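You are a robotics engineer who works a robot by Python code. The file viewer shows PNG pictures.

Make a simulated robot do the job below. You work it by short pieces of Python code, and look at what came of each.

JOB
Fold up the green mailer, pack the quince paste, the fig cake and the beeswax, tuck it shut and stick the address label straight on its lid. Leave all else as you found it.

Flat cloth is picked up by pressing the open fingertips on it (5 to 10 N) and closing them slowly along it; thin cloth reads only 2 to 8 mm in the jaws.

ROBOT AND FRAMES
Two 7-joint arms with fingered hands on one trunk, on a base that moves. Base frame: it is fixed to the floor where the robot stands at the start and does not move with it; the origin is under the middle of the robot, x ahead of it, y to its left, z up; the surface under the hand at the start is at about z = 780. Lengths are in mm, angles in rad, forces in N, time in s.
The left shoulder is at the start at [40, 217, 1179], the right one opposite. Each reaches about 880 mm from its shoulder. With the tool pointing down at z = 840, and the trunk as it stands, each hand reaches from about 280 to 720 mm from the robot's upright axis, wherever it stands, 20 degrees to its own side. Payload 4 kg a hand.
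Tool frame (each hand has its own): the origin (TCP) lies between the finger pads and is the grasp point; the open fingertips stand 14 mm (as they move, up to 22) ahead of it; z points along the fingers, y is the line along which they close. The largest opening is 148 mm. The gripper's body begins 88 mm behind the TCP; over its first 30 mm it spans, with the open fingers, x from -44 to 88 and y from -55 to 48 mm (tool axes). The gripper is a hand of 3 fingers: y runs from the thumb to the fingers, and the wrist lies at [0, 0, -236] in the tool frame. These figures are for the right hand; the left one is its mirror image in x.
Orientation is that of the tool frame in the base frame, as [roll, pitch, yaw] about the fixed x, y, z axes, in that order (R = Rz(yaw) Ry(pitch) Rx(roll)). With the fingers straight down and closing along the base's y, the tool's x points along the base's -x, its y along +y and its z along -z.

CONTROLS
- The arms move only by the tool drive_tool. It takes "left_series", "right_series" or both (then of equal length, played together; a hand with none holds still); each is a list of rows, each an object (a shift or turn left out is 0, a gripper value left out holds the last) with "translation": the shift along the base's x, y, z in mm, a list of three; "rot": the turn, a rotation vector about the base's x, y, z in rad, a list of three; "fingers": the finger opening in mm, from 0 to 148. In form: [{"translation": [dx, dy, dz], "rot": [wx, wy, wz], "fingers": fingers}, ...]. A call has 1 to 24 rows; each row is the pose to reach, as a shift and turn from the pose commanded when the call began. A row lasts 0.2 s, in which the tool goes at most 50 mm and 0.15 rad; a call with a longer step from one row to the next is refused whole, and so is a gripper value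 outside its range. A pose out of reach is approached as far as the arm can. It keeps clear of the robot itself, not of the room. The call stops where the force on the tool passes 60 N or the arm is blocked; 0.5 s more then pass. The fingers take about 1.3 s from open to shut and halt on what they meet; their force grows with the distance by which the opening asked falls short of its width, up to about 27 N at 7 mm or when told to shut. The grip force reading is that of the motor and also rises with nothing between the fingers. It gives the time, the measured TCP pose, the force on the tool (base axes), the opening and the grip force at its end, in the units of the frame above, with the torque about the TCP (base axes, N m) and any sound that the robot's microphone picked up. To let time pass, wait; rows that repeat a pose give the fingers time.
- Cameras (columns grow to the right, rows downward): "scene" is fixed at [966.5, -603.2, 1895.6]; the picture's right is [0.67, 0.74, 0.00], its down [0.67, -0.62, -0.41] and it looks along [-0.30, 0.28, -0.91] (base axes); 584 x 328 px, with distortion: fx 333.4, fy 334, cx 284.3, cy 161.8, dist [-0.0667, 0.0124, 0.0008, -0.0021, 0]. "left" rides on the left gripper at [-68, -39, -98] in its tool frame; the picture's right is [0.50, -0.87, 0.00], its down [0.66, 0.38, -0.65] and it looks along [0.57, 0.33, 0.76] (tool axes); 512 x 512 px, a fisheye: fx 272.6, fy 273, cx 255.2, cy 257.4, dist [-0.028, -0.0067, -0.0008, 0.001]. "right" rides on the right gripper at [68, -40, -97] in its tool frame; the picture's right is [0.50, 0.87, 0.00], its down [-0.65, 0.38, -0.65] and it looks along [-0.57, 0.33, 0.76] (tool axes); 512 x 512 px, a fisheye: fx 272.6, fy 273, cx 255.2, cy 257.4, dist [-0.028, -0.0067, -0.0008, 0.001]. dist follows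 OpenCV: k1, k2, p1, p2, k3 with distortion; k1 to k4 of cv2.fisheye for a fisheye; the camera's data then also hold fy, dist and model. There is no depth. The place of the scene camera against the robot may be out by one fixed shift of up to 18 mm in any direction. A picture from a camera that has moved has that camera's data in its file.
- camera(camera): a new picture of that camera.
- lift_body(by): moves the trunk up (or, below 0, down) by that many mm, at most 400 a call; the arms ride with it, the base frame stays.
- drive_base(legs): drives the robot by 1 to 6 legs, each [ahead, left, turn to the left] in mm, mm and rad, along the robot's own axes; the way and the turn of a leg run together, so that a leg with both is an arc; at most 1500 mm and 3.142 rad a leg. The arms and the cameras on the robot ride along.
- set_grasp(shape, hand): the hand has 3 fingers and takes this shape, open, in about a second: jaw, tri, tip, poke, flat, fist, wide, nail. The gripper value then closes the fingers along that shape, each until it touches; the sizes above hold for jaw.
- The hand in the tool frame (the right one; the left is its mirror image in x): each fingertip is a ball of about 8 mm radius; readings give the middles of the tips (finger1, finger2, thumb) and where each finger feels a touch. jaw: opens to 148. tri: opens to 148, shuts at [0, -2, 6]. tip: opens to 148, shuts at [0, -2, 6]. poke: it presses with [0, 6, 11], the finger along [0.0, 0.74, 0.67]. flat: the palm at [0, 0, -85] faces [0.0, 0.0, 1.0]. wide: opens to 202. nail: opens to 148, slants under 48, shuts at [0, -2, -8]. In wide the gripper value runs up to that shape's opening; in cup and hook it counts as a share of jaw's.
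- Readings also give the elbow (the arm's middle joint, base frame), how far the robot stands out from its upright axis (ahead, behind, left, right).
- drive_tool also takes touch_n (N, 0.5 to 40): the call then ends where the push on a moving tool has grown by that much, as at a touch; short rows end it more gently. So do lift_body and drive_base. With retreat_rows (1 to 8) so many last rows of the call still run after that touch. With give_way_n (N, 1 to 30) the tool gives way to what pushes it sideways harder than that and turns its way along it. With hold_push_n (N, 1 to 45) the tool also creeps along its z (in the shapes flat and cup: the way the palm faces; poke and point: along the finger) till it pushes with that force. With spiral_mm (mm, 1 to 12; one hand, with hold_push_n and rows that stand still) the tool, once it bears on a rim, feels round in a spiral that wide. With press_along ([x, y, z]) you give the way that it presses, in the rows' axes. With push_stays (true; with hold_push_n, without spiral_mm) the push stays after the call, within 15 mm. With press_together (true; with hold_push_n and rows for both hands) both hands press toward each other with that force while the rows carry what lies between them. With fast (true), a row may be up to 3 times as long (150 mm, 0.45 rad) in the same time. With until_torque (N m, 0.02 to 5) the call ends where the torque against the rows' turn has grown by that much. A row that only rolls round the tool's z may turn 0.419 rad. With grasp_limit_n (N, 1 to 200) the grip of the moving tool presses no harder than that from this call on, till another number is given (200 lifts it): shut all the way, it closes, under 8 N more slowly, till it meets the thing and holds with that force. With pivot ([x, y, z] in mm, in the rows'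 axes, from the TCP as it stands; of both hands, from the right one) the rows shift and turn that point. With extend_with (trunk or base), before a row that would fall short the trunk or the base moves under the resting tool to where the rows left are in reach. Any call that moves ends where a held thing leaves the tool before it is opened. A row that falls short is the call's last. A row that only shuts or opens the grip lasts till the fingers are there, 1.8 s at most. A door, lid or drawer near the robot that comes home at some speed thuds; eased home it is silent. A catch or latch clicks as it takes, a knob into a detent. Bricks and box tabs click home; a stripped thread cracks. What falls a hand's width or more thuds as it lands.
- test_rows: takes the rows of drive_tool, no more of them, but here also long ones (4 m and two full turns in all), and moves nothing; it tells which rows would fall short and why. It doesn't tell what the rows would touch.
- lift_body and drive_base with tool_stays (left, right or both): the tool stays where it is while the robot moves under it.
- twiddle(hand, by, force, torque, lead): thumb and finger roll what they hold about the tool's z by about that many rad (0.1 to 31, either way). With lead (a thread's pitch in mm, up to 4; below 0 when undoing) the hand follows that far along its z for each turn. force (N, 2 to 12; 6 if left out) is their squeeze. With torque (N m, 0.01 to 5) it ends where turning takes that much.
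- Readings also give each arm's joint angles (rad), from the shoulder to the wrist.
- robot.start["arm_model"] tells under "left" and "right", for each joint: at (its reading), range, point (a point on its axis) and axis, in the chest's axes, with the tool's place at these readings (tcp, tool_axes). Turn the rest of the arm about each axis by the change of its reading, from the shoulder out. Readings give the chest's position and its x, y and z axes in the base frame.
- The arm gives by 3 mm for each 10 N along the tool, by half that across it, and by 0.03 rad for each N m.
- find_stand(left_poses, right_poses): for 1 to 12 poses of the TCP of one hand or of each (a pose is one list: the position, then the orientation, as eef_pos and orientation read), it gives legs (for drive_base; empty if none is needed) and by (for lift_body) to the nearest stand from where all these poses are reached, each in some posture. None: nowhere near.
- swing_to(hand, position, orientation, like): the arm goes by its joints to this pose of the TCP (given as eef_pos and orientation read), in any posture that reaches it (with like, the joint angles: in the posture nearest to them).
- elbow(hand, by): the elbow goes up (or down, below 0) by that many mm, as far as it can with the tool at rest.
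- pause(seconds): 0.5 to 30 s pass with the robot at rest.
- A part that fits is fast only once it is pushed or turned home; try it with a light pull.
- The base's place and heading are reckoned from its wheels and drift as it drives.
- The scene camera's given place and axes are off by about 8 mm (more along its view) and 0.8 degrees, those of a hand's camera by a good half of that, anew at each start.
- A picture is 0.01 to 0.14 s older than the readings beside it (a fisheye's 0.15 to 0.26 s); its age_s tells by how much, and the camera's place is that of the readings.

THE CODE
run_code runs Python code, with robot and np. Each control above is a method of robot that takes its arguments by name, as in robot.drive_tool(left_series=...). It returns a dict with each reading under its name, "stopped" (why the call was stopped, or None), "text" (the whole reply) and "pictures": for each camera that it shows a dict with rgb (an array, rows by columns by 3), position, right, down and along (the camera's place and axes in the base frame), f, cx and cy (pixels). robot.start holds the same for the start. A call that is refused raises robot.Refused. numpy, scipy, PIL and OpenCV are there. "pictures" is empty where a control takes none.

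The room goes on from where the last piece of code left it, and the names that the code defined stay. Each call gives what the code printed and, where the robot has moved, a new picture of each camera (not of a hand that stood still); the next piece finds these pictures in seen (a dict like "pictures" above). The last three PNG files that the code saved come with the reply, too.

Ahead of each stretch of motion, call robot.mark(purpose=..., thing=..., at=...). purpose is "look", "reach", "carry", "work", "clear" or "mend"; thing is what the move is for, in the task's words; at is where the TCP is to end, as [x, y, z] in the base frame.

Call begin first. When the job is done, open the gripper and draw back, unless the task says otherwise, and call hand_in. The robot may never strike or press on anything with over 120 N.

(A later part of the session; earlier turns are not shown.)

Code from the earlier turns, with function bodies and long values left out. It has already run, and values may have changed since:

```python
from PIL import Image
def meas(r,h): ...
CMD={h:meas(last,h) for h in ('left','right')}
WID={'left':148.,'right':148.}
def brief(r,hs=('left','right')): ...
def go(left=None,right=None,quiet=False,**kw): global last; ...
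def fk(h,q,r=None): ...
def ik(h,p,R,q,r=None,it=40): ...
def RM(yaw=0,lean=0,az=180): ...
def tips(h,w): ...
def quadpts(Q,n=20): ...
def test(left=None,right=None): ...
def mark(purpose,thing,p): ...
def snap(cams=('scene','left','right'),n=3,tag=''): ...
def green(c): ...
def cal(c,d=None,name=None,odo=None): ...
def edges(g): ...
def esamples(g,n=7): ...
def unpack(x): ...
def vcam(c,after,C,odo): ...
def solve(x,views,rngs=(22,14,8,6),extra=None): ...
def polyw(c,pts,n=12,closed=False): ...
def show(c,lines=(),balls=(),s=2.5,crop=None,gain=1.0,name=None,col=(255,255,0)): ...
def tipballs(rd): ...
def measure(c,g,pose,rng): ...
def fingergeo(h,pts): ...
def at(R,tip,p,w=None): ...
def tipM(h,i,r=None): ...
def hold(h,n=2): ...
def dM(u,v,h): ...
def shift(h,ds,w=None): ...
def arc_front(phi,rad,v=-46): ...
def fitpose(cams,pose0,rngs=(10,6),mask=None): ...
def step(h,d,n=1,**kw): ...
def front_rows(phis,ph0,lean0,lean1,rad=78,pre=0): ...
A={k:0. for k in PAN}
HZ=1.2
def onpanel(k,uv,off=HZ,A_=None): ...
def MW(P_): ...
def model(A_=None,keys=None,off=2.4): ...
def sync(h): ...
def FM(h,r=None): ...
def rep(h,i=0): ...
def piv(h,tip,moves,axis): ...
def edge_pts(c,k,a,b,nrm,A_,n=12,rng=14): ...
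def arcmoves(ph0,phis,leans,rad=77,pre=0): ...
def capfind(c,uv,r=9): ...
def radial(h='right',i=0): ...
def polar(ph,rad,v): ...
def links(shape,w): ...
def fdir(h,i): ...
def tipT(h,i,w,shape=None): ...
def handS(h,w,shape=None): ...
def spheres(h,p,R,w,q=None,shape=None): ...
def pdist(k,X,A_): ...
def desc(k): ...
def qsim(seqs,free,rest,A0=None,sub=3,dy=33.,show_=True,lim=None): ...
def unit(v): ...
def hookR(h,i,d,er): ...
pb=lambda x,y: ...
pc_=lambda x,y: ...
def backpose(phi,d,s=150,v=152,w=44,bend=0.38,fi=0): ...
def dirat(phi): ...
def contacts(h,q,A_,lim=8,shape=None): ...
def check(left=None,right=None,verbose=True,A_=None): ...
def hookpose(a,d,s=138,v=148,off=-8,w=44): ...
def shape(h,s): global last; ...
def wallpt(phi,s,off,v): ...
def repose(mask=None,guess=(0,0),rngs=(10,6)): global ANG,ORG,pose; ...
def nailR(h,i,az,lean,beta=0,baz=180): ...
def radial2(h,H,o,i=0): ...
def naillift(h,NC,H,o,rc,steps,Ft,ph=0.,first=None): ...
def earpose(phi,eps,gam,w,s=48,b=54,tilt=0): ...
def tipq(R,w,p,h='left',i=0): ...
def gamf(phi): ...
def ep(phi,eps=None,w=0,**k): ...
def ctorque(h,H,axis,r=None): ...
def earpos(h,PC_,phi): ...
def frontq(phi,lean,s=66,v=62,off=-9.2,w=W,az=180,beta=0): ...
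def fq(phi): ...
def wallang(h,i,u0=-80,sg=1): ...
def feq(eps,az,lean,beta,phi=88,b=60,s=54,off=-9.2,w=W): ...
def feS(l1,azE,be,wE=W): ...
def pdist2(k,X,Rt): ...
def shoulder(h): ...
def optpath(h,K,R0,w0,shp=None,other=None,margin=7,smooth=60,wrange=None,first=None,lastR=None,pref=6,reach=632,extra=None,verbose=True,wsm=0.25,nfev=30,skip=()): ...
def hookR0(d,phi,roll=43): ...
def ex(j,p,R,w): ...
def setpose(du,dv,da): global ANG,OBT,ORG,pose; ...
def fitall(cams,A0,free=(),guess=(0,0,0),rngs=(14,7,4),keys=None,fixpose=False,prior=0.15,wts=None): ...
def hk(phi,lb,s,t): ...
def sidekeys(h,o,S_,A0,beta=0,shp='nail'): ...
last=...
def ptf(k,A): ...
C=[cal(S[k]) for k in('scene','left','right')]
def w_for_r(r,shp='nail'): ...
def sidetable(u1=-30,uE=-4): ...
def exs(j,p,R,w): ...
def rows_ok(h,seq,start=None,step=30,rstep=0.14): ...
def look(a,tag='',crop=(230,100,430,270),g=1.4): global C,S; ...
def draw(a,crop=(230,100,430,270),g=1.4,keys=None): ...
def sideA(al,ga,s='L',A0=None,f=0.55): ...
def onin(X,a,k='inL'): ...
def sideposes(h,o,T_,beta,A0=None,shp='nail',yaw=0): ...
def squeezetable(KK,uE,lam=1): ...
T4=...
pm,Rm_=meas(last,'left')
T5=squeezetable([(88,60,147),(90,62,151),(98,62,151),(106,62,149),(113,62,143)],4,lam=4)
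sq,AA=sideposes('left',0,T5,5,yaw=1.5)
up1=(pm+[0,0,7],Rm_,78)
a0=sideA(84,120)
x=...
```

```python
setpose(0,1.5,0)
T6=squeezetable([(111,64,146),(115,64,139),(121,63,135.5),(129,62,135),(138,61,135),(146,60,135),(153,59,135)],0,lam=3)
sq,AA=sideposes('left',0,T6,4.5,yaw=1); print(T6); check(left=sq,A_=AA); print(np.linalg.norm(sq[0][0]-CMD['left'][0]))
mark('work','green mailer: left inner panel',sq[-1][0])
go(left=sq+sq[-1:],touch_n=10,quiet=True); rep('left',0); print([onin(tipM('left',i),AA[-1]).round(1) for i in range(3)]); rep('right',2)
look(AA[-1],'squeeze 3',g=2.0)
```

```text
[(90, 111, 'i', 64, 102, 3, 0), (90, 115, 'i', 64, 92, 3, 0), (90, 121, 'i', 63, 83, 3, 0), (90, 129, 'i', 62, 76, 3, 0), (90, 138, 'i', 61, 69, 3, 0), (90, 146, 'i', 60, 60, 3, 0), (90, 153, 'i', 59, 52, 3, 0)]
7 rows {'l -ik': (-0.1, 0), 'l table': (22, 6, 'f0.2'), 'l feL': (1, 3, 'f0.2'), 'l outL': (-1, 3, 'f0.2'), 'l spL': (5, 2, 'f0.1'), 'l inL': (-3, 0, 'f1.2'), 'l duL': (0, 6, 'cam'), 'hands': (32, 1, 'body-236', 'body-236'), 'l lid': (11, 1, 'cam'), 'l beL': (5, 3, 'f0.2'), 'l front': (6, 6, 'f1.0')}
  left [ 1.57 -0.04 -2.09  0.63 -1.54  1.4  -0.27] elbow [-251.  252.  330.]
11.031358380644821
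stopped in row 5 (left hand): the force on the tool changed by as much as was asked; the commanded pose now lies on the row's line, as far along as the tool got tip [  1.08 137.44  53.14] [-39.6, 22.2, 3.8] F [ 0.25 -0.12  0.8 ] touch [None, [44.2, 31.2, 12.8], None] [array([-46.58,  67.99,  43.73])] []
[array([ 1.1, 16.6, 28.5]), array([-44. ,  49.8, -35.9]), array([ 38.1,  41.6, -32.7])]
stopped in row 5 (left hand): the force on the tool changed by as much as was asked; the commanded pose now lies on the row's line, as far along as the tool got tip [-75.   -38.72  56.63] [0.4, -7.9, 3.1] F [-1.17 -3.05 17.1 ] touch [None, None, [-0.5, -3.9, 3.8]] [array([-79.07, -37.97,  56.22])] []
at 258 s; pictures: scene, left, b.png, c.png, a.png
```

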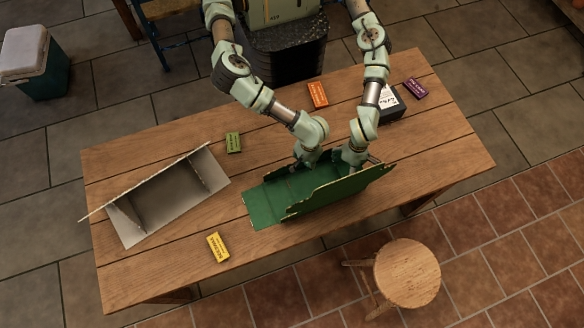

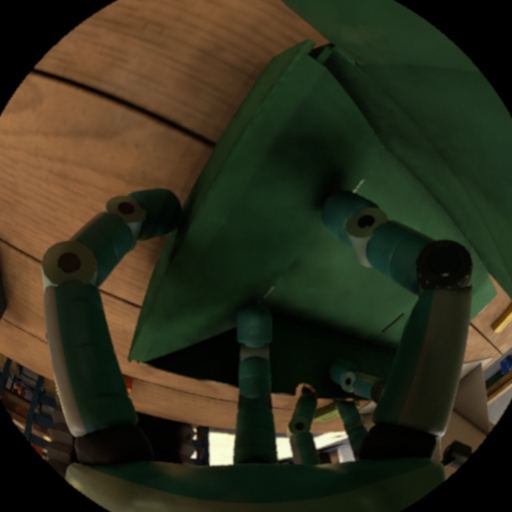

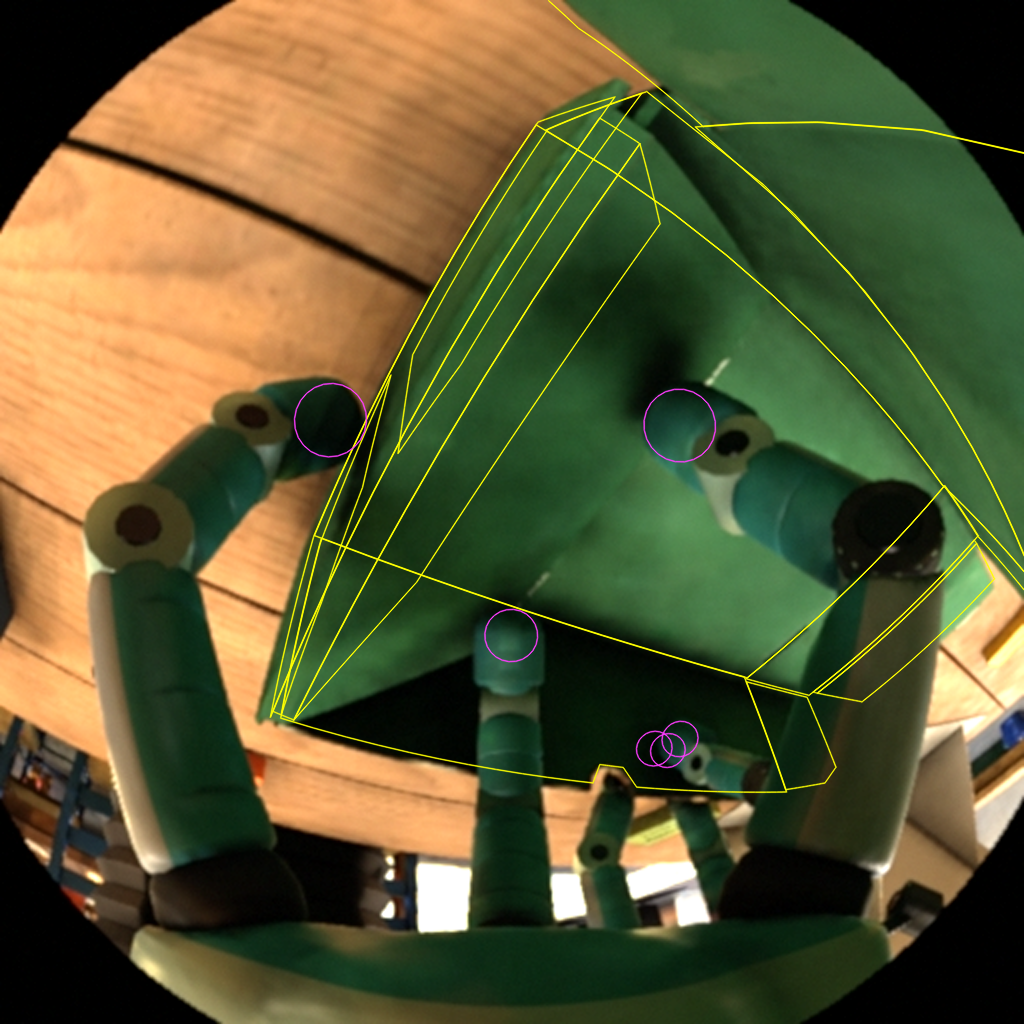

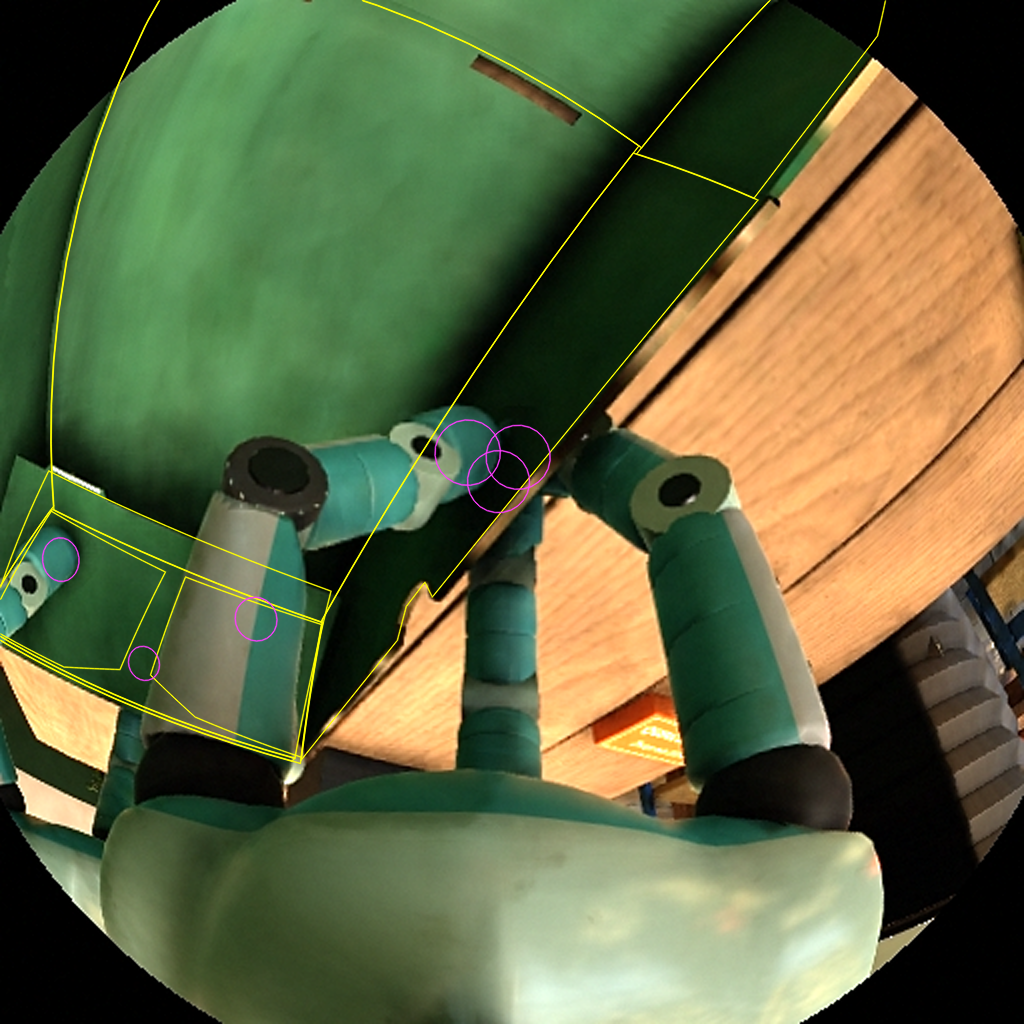

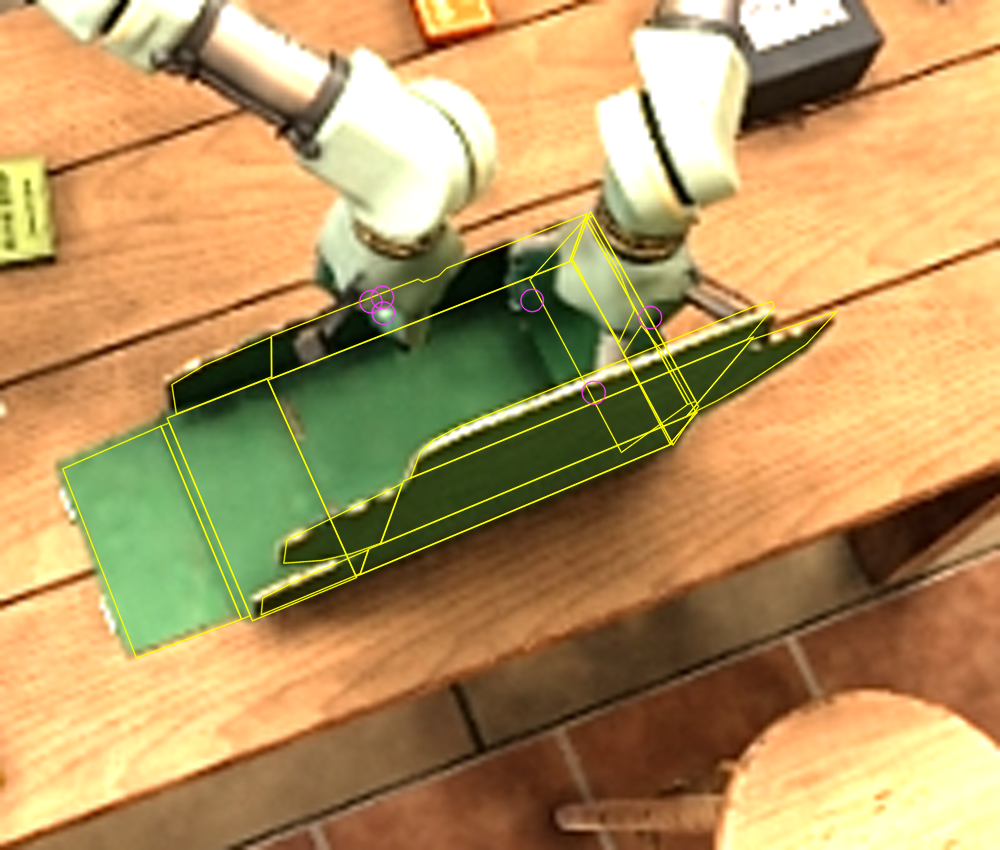

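```python
print(last['text'][-900:])
i1=show(C[1],s=5,crop=(250,10,400,160),gain=2.4); i2=show(C[1],s=5,crop=(110,260,260,410),gain=3.5); i3=show(C[2],s=5,crop=(0,220,150,370),gain=2.6); i4=show(C[2],s=5,crop=(90,250,240,400),gain=4)
Image.fromarray(np.vstack([np.hstack([i1,i2]),np.hstack([i3,i4])])).save('e.png')
x=fitall(C,sideA(87,131),('front','outL'),rngs=(6,4,3),wts=(1,1.5,1.5),keys=['floor','front','outL','outR','inR','feR'])
```

```text
.068, 0.0, -1.867]
right_wrist_force: [-2.1, -2.5, 17.1]
right_still pressing with: 16
right_ft_torque: [-0.03, 0.01, -0.08]
right_width: 5.2
right_grip_force: 27.1
right_shape: jaw
right_fingertips: [[4.3, 4.1, 5.0], [-4.7, 3.6, 4.9], [0.4, -7.9, 3.1]]
right_touch: [-, -, [-0.5, -3.9, 3.8]]
right_joint angles: [1.765, 0.225, -2.161, 1.183, -1.52, 1.433, 0.309]
right_elbow: [435.7, -317.8, 1179.3]
left joints allow a turn about the tool's z of: [2.618, -3.316]
trunk travel left (down, up): [-297.0, 209.0]
robot x, y, heading: [164.6, 81.3, -0.368]
stands out: [746.0, 276.0, 279.0, 355.0]
chest position: [167.1, 80.1, 1125.1]
chest axes: [[0.9317, -0.3631, -0.0037], [0.3631, 0.9318, 0.0005], [0.0033, -0.0018, 1.0]]
stops so far: 2
stopped in row 5 (left hand): the force on the tool changed by as much as was asked; the commanded pose now lies on the row's line, as far along as the tool got
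shift [ 0.95  0.16 -0.9 ] {'front': 88.8, 'outL': 87.0} med 0.92 {'s:floor': 36, 's:front': 6, 's:outL': 12, 's:outR': 3, 's:inR': 36, 's:feR': 16, 'l:floor': 18, 'l:front': 5, 'l:inR': 9, 'r:front': 17, 'r:outL': 9, 'r:outR': 5, 'r:feR': 4}
at 258 s; pictures: e.png
```

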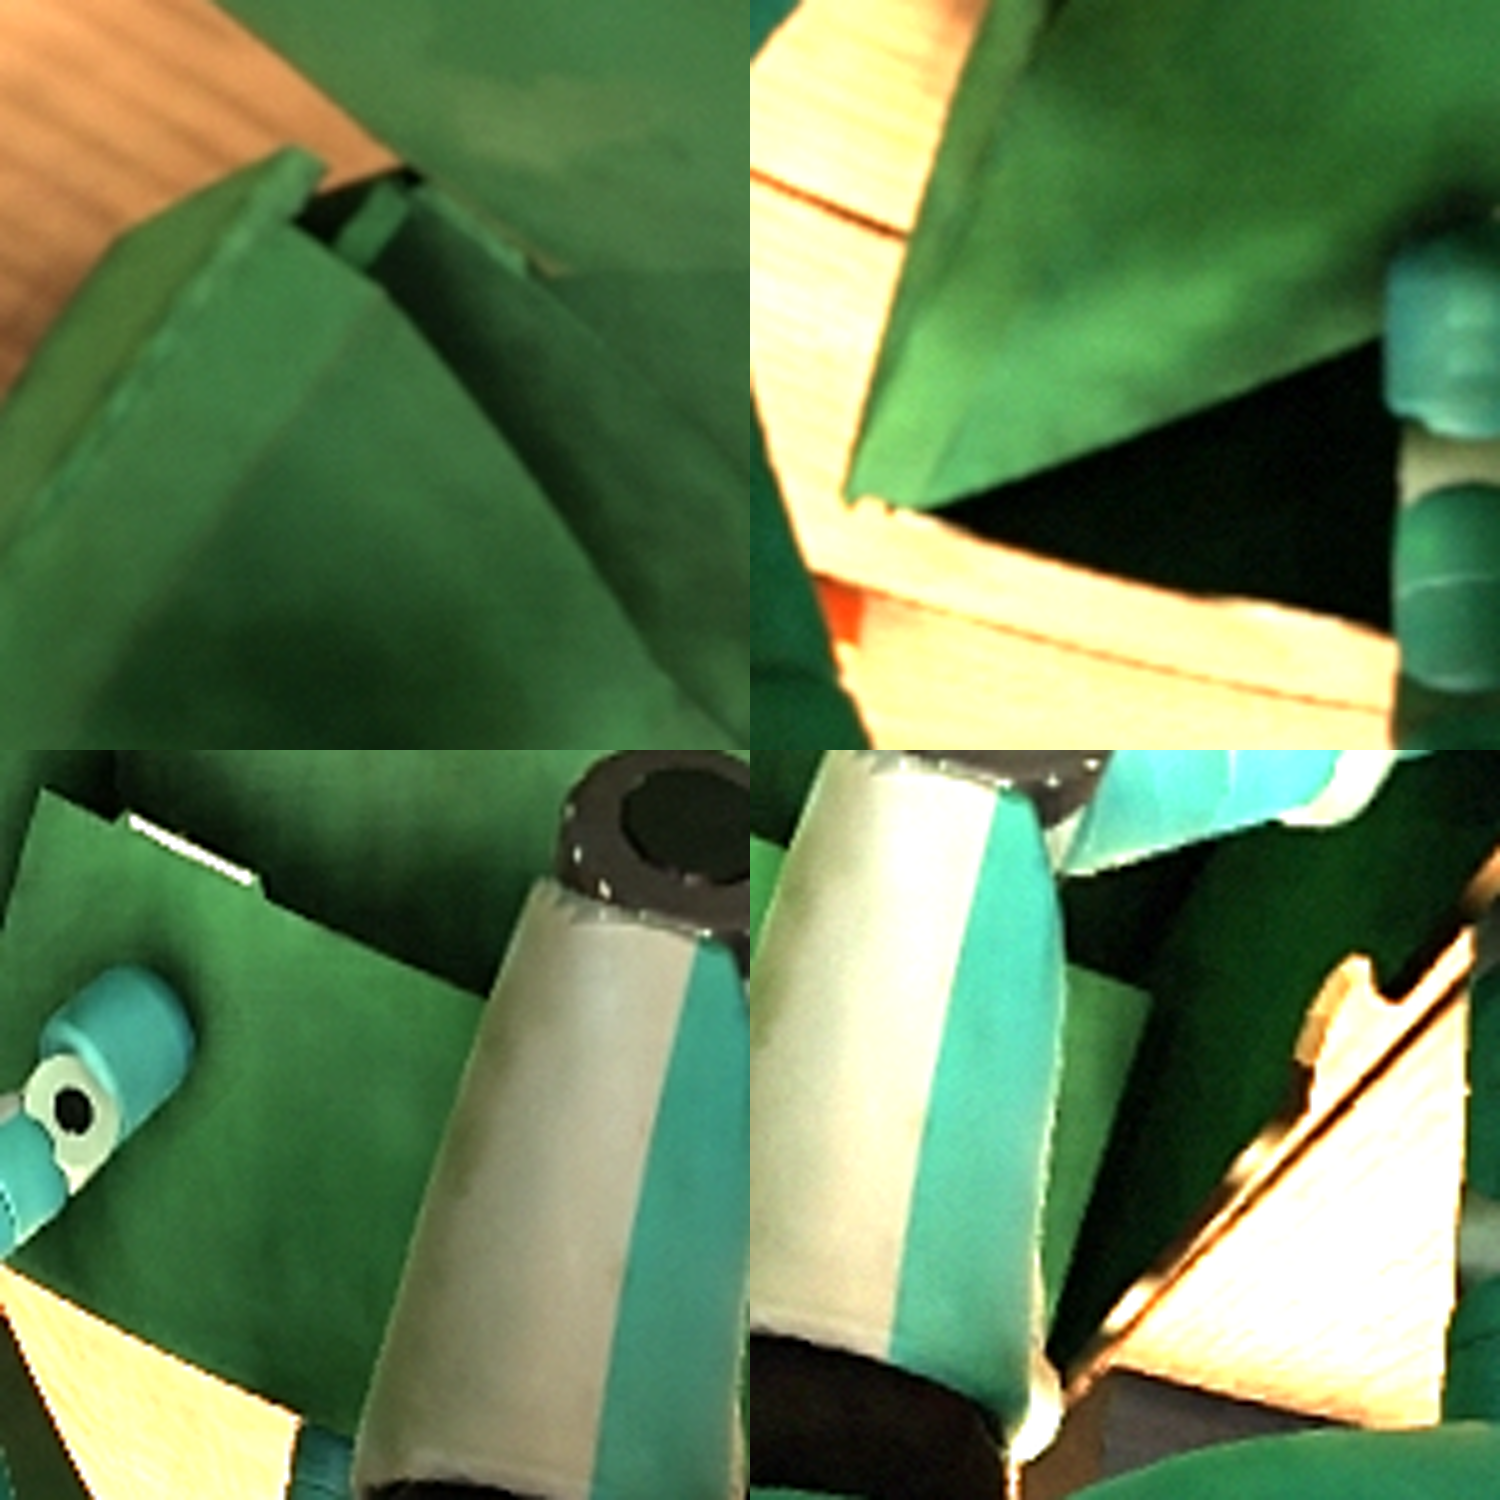

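```python
setpose(*x[:3]); A['front']=89.
T6=squeezetable([(136,61,135.5),(143,60,135),(150,59,135),(156,58,135),(162,57,135)],0,lam=2)
sq,AA=sideposes('left',0,T6,5,yaw=1); print(T6); check(left=sq,A_=AA); print(np.linalg.norm(sq[0][0]-CMD['left'][0]),WID['left'])
go(left=sq[:3]+sq[2:3],quiet=True); rep('left',0); print(last['left_grip_force'],last['left_fingertips'])
if np.linalg.norm(FM('left'))<8 and last['stopped'] is None:
    go(left=sq[3:]+sq[-1:]*2,quiet=True); rep('left',0); print(last['left_grip_force'],last['left_fingertips'])
print([onin(tipM('left',i),AA[-1]).round(1) for i in range(3)]); rep('right',2)
look(AA[-1],'squeeze 4',g=2.0)
```

```text
[(90, 136, 'i', 61, 71, 2, 0), (90, 143, 'i', 60, 63, 2, 0), (90, 150, 'i', 59, 55, 2, 0), (90, 156, 'i', 58, 47, 2, 0), (90, 162, 'i', 57, 40, 2, 0)]
5 rows {'l -ik': (-0.1, 0), 'l table': (19, 4, 'f1.2'), 'l feL': (1, 1, 'f0.2'), 'l beL': (5, 1, 'f0.2'), 'l outL': (-1, 1, 'f0.2'), 'l inL': (-2, 0, 'f1.2'), 'l duL': (0, 3, 'cam'), 'hands': (36, 0, 'body-236', 'body-236'), 'l front': (7, 2, 'f1.0')}
  left [ 1.56 -0.04 -2.1   0.61 -1.55  1.39 -0.29] elbow [-257.  245.  325.]
12.190703654732365 73.8
None tip [  2.9  127.94  39.71] [-22.3, 12.2, -7.3] F [2.67 5.23 7.7 ] touch [[-17.1, 9.8, -7.6], None, [-4.7, -15.7, -0.6]] [array([  2.43, 122.25,  40.14]), array([19.21, 98.81, 35.44])] []
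3.4 [[-22.3, 12.2, -7.3], [18.9, 10.3, -11.2], [-0.3, -21.0, -9.6]]
[array([ 2.9, 36. , 20.6]), array([-15.9,  44.3, -15.4]), array([ 20.8,  42. , -14.6])]
None tip [-75.81 -40.24  56.51] [0.4, -7.9, 3.1] F [-2.01 -4.14 16.2 ] touch [None, None, [0.3, -3.8, 4.0]] [array([-79.96, -40.36,  55.92])] []
at 260 s; pictures: scene, left, b.png, c.png, a.png
```

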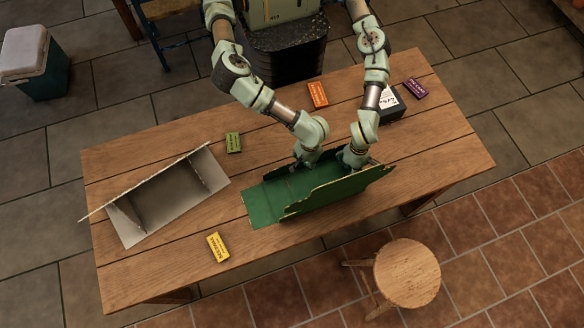

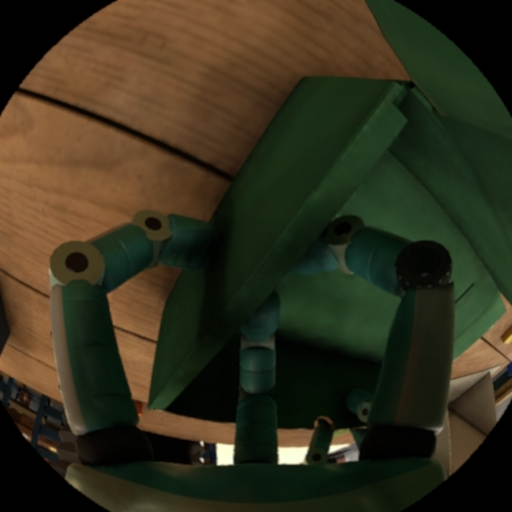

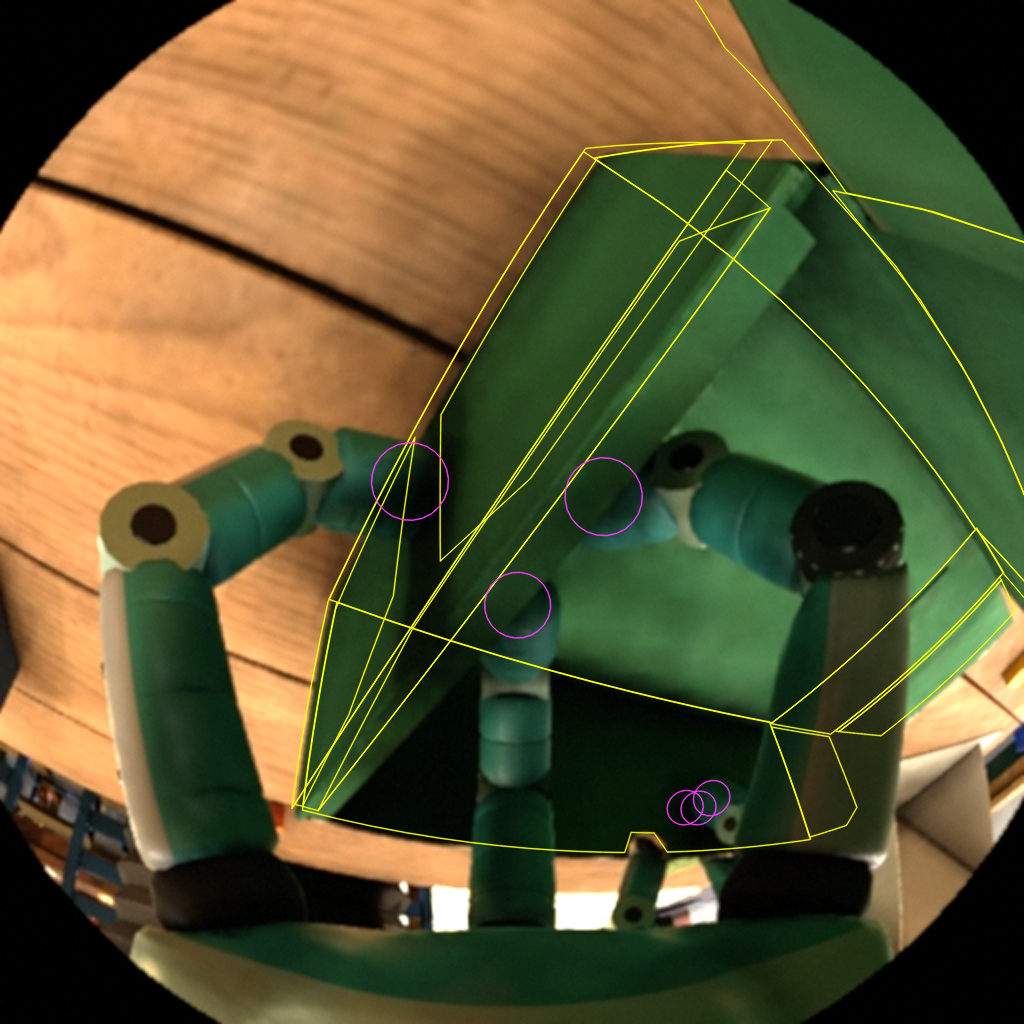

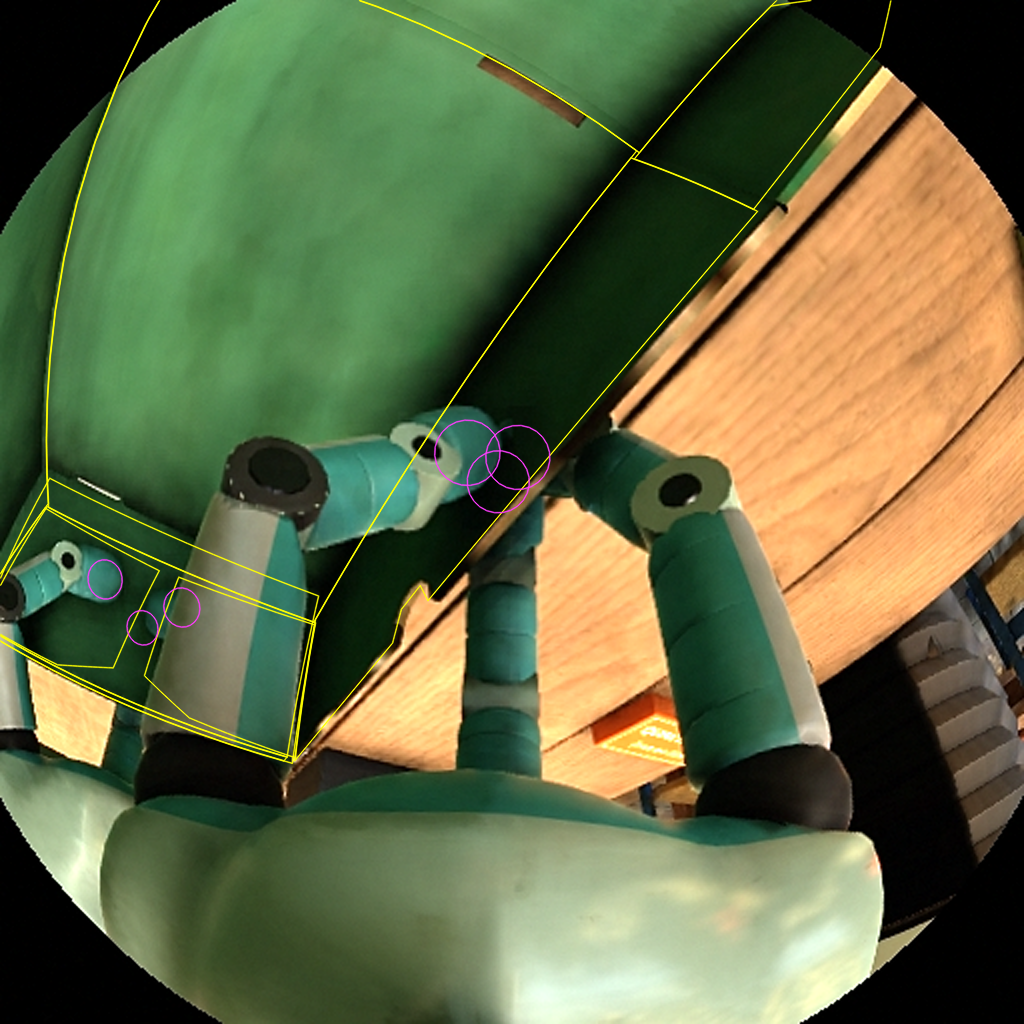

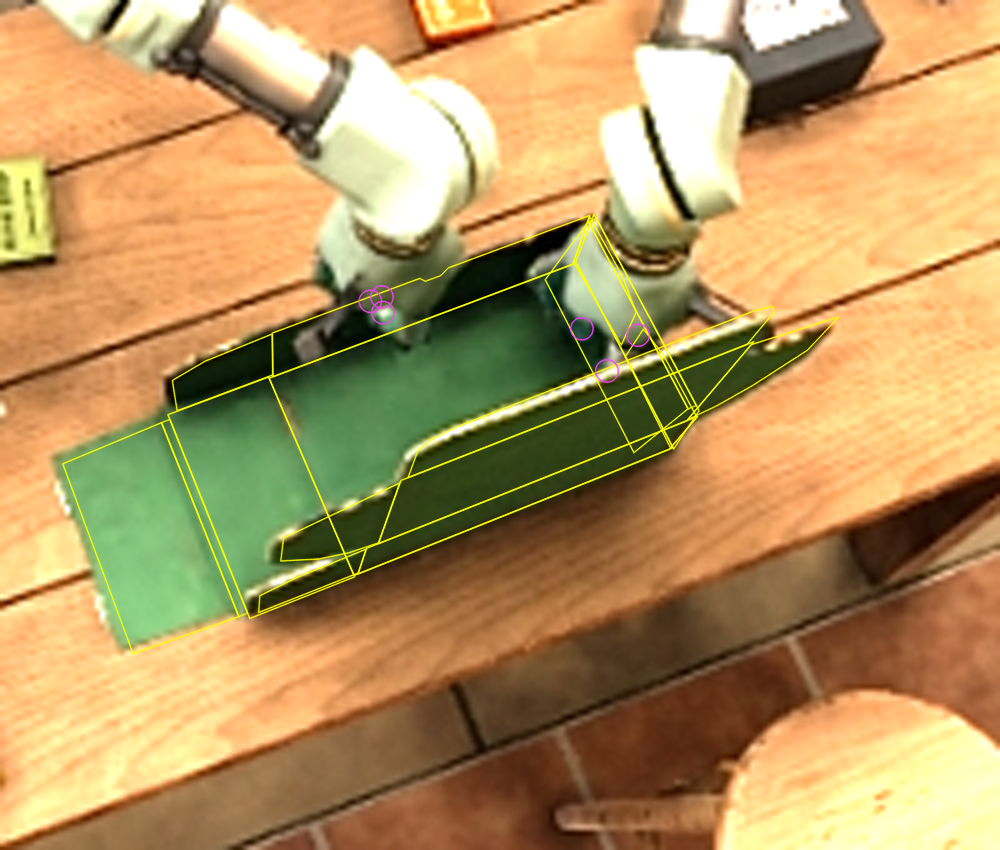

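```python
print(last['left_width'],WID['left'])
mark('work','green mailer: left inner panel (click the tabs home)',CMD['left'][0]+dM(0,6,0))
pL,RL=CMD['left']
r=go(left=[(pL+dM(0,2,0),RL,30),(pL+dM(0,4,0),RL,15),(pL+dM(0,5,0),RL,0),(pL+dM(0,5,0),RL,0),(pL+dM(0,5,0),RL,0),(pL+dM(0,5,0),RL,0)]); rep('left',0); print(last['left_fingertips']); rep('right',2)
look(sideA(90,180),'squeeze 5',g=2.0)
```

```text
30.0 55
t 261.8 stopped: None
  left [794.7, -121.3, 812.9] [-3.043, 0.016, -2.433] F [-0.2, -6.3, 4.1] T [-0.02, -0.06, -0.05] w 12.8 g 0.1
  | left_mean force: [-1.35, -6.12, 4.65]
  | left_touch: [[-21.8, 12.7, -6.6], [2.1, 3.0, 2.9], [-5.5, -7.9, 1.7]]
  | right_mean force: [-0.7, 0.16, 15.65]
  | right_still pressing with: 16
  | right_touch: [-, -, [-0.6, -4.1, 4.0]]
  | left joints allow a turn about the tool's z of: [2.618, -3.142]
  | stops so far: 2
None tip [ -0.77 133.96  38.23] [-27.2, 14.9, -7.4] F [ 0.82 -6.21  4.65] touch [[-21.8, 12.7, -6.6], [2.1, 3.0, 2.9], [-5.5, -7.9, 1.7]] [array([ -1.44, 128.16,  37.57]), array([ -3.89, 102.26,  28.69]), array([  9.17, 103.58,  31.07])] []
[[-27.2, 14.9, -7.4], [9.5, 2.2, -6.0], [-0.2, -13.6, -6.5]]
None tip [-75.61 -38.98  57.23] [0.4, -7.9, 3.1] F [-0.71 -0.09 15.65] touch [None, None, [-0.6, -4.1, 4.0]] [array([-79.52, -38.19,  56.61])] []
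at 262 s; pictures: scene, left, b.png, c.png, a.png
```

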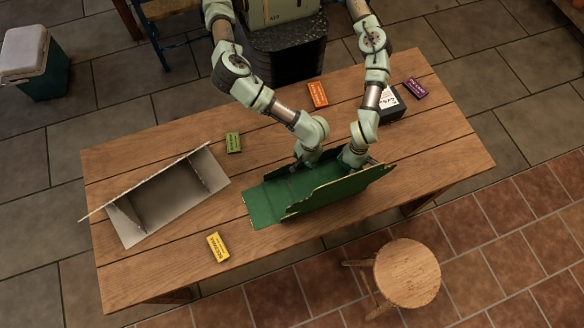

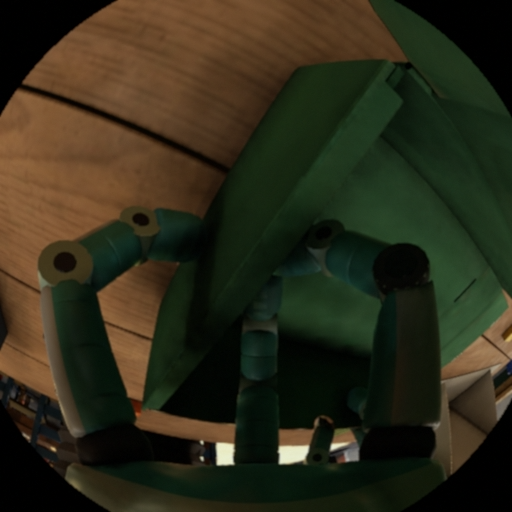

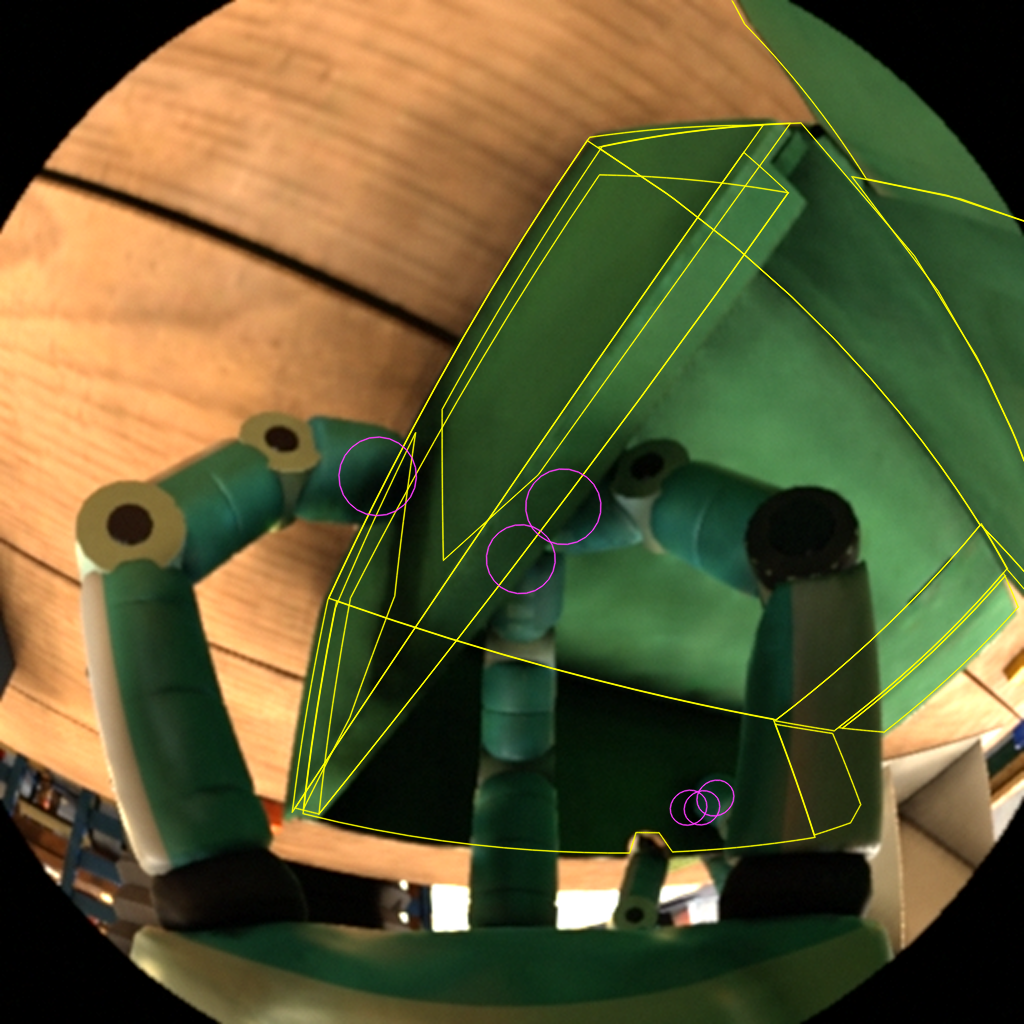

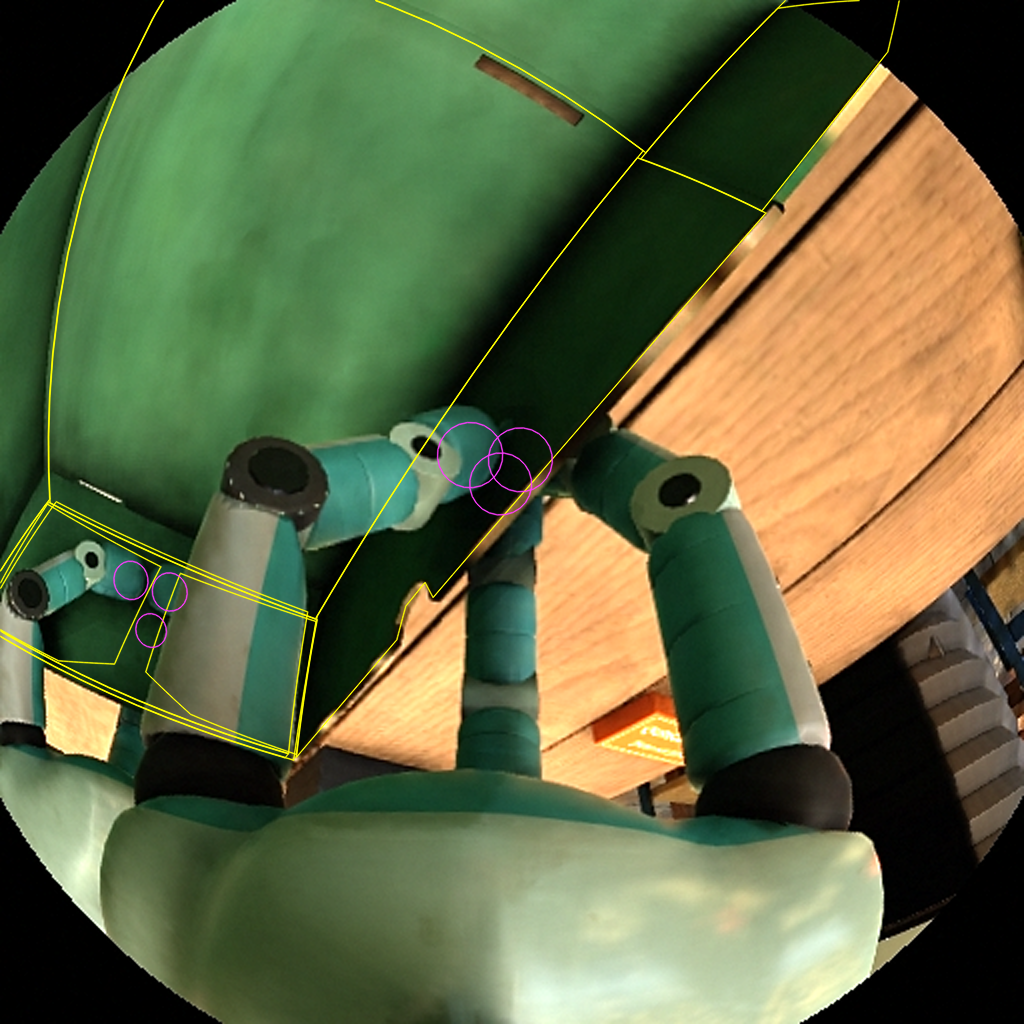

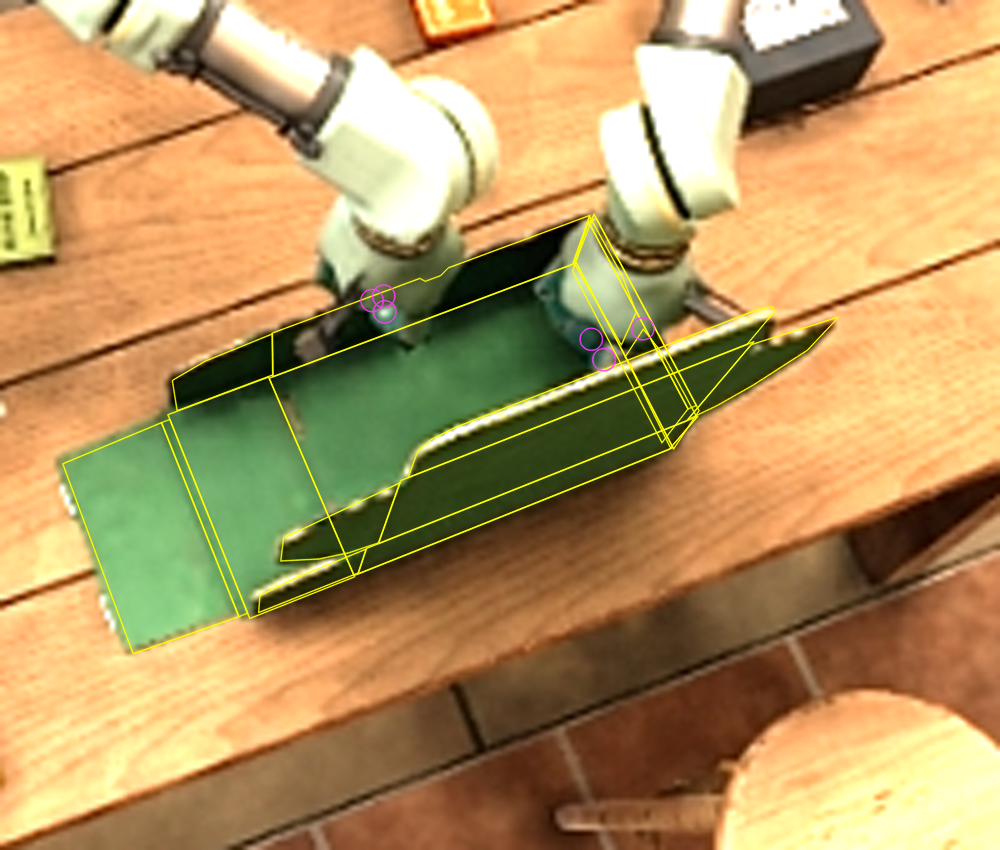

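```python
last=robot.pause(seconds=1.0); brief(last); print(last['left_fingertips'],FM('left'))
i1=show(C[1],model(sideA(90,180,f=0.5),['outL','spL'],0),s=7,crop=(340,40,440,140),gain=2.6); i3=show(C[2],s=7,crop=(0,220,100,320),gain=3)
Image.fromarray(np.hstack([i1,i3])).save('e.png')
```

```text
t 263.0 stopped: None
  left [794.8, -122.3, 811.0] [-3.045, 0.011, -2.432] F [0.0, -4.3, 2.3] T [-0.16, 0.03, -0.11] w 10.1 g 27.1
  right [668.6, -225.8, 841.9] [3.07, 0.002, -1.865] F [-0.8, 1.5, 15.8] T [0.0, 0.0, -0.03] w 5.2 g 27.1
  | left_mean force: [-0.77, -6.57, 3.39]
  | left_touch: [[-21.2, 13.5, -6.6], [0.6, -2.4, -4.2], [-0.2, -3.0, -4.0]]
  | right_mean force: [-0.24, 1.36, 15.76]
  | right_still pressing with: 16
  | right_touch: [-, -, [0.4, -3.5, 5.1]]
  | stops so far: 2
[[-25.6, 15.0, -9.0], [5.0, 1.4, -8.1], [-0.6, -8.0, -8.6]] [ 1.52 -6.44  3.39]
at 263 s; pictures: scene, e.png
```

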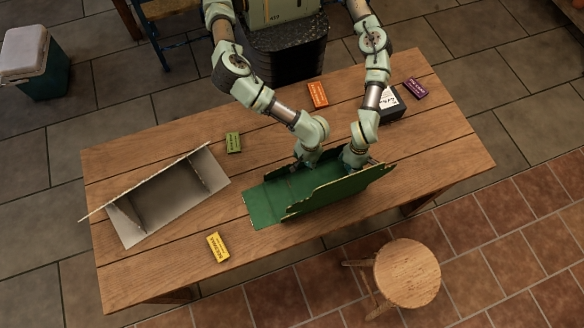

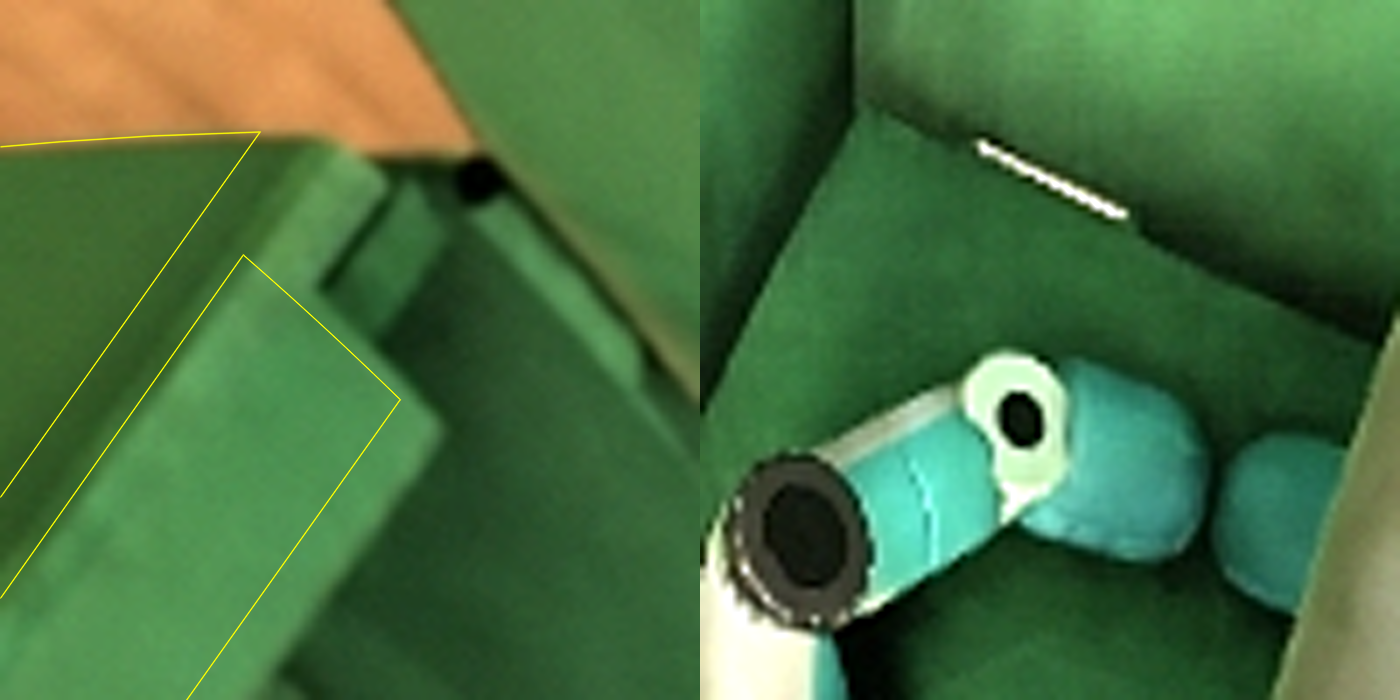

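```python
for k in range(3):
    go(left=shift('left',[(0,2,0),(0,4,0),(0,4,0),(0,4,0)]),quiet=True); rep('left',0); print(last['left_fingertips'],last['left_grip_force'],last['left_width'],FM('right'))
    if 'click' in last['text'] or abs(FM('left')[1])>13: break
look(sideA(90,180),'squeeze 6',g=2.0)
```

```text
None tip [ -2.04 131.55  38.94] [-23.9, 14.3, -9.4] F [ 1.03 -7.05  2.52] touch [[-20.0, 11.1, -6.6], [1.4, -1.7, -4.1], [-0.3, -3.3, -3.6]] [array([ -0.93, 126.48,  36.44]), array([ -0.13, 101.47,  35.04]), array([  2.14, 102.14,  34.71])] []
[[-23.9, 14.3, -9.4], [5.0, 1.4, -8.1], [-0.6, -8.0, -8.6]] 26.8 9.2 [-1.12  1.9  16.52]
None tip [ -2.46 135.19  38.81] [-23.3, 14.4, -9.1] F [-0.5  -9.49  2.73] touch [[-18.9, 10.9, -7.2], [1.1, -2.1, -4.6], [-0.4, -3.6, -3.9]] [array([ -1.43, 129.56,  37.23]), array([  0.22, 105.67,  35.77]), array([  2.32, 106.21,  35.23])] []
[[-23.3, 14.4, -9.1], [5.0, 1.4, -8.1], [-0.6, -8.0, -8.6]] 27.1 9.0 [-0.59  4.12 15.2 ]
None tip [ -3.78 134.85  38.57] [-21.6, 13.1, -9.2] F [ -1.5  -11.19   2.68] touch [[-18.2, 11.1, -6.1], [1.4, -1.8, -4.1], [-0.1, -4.4, -3.8]] [array([ -3.45, 130.77,  35.67]), array([ -1.75, 107.3 ,  34.85]), array([  1.27, 107.32,  34.82])] []
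[[-21.6, 13.1, -9.2], [5.0, 1.4, -8.1], [-0.6, -8.0, -8.6]] 27.2 7.7 [-0.18  5.52 15.06]
at 266 s; pictures: scene, left, b.png, c.png, a.png
```

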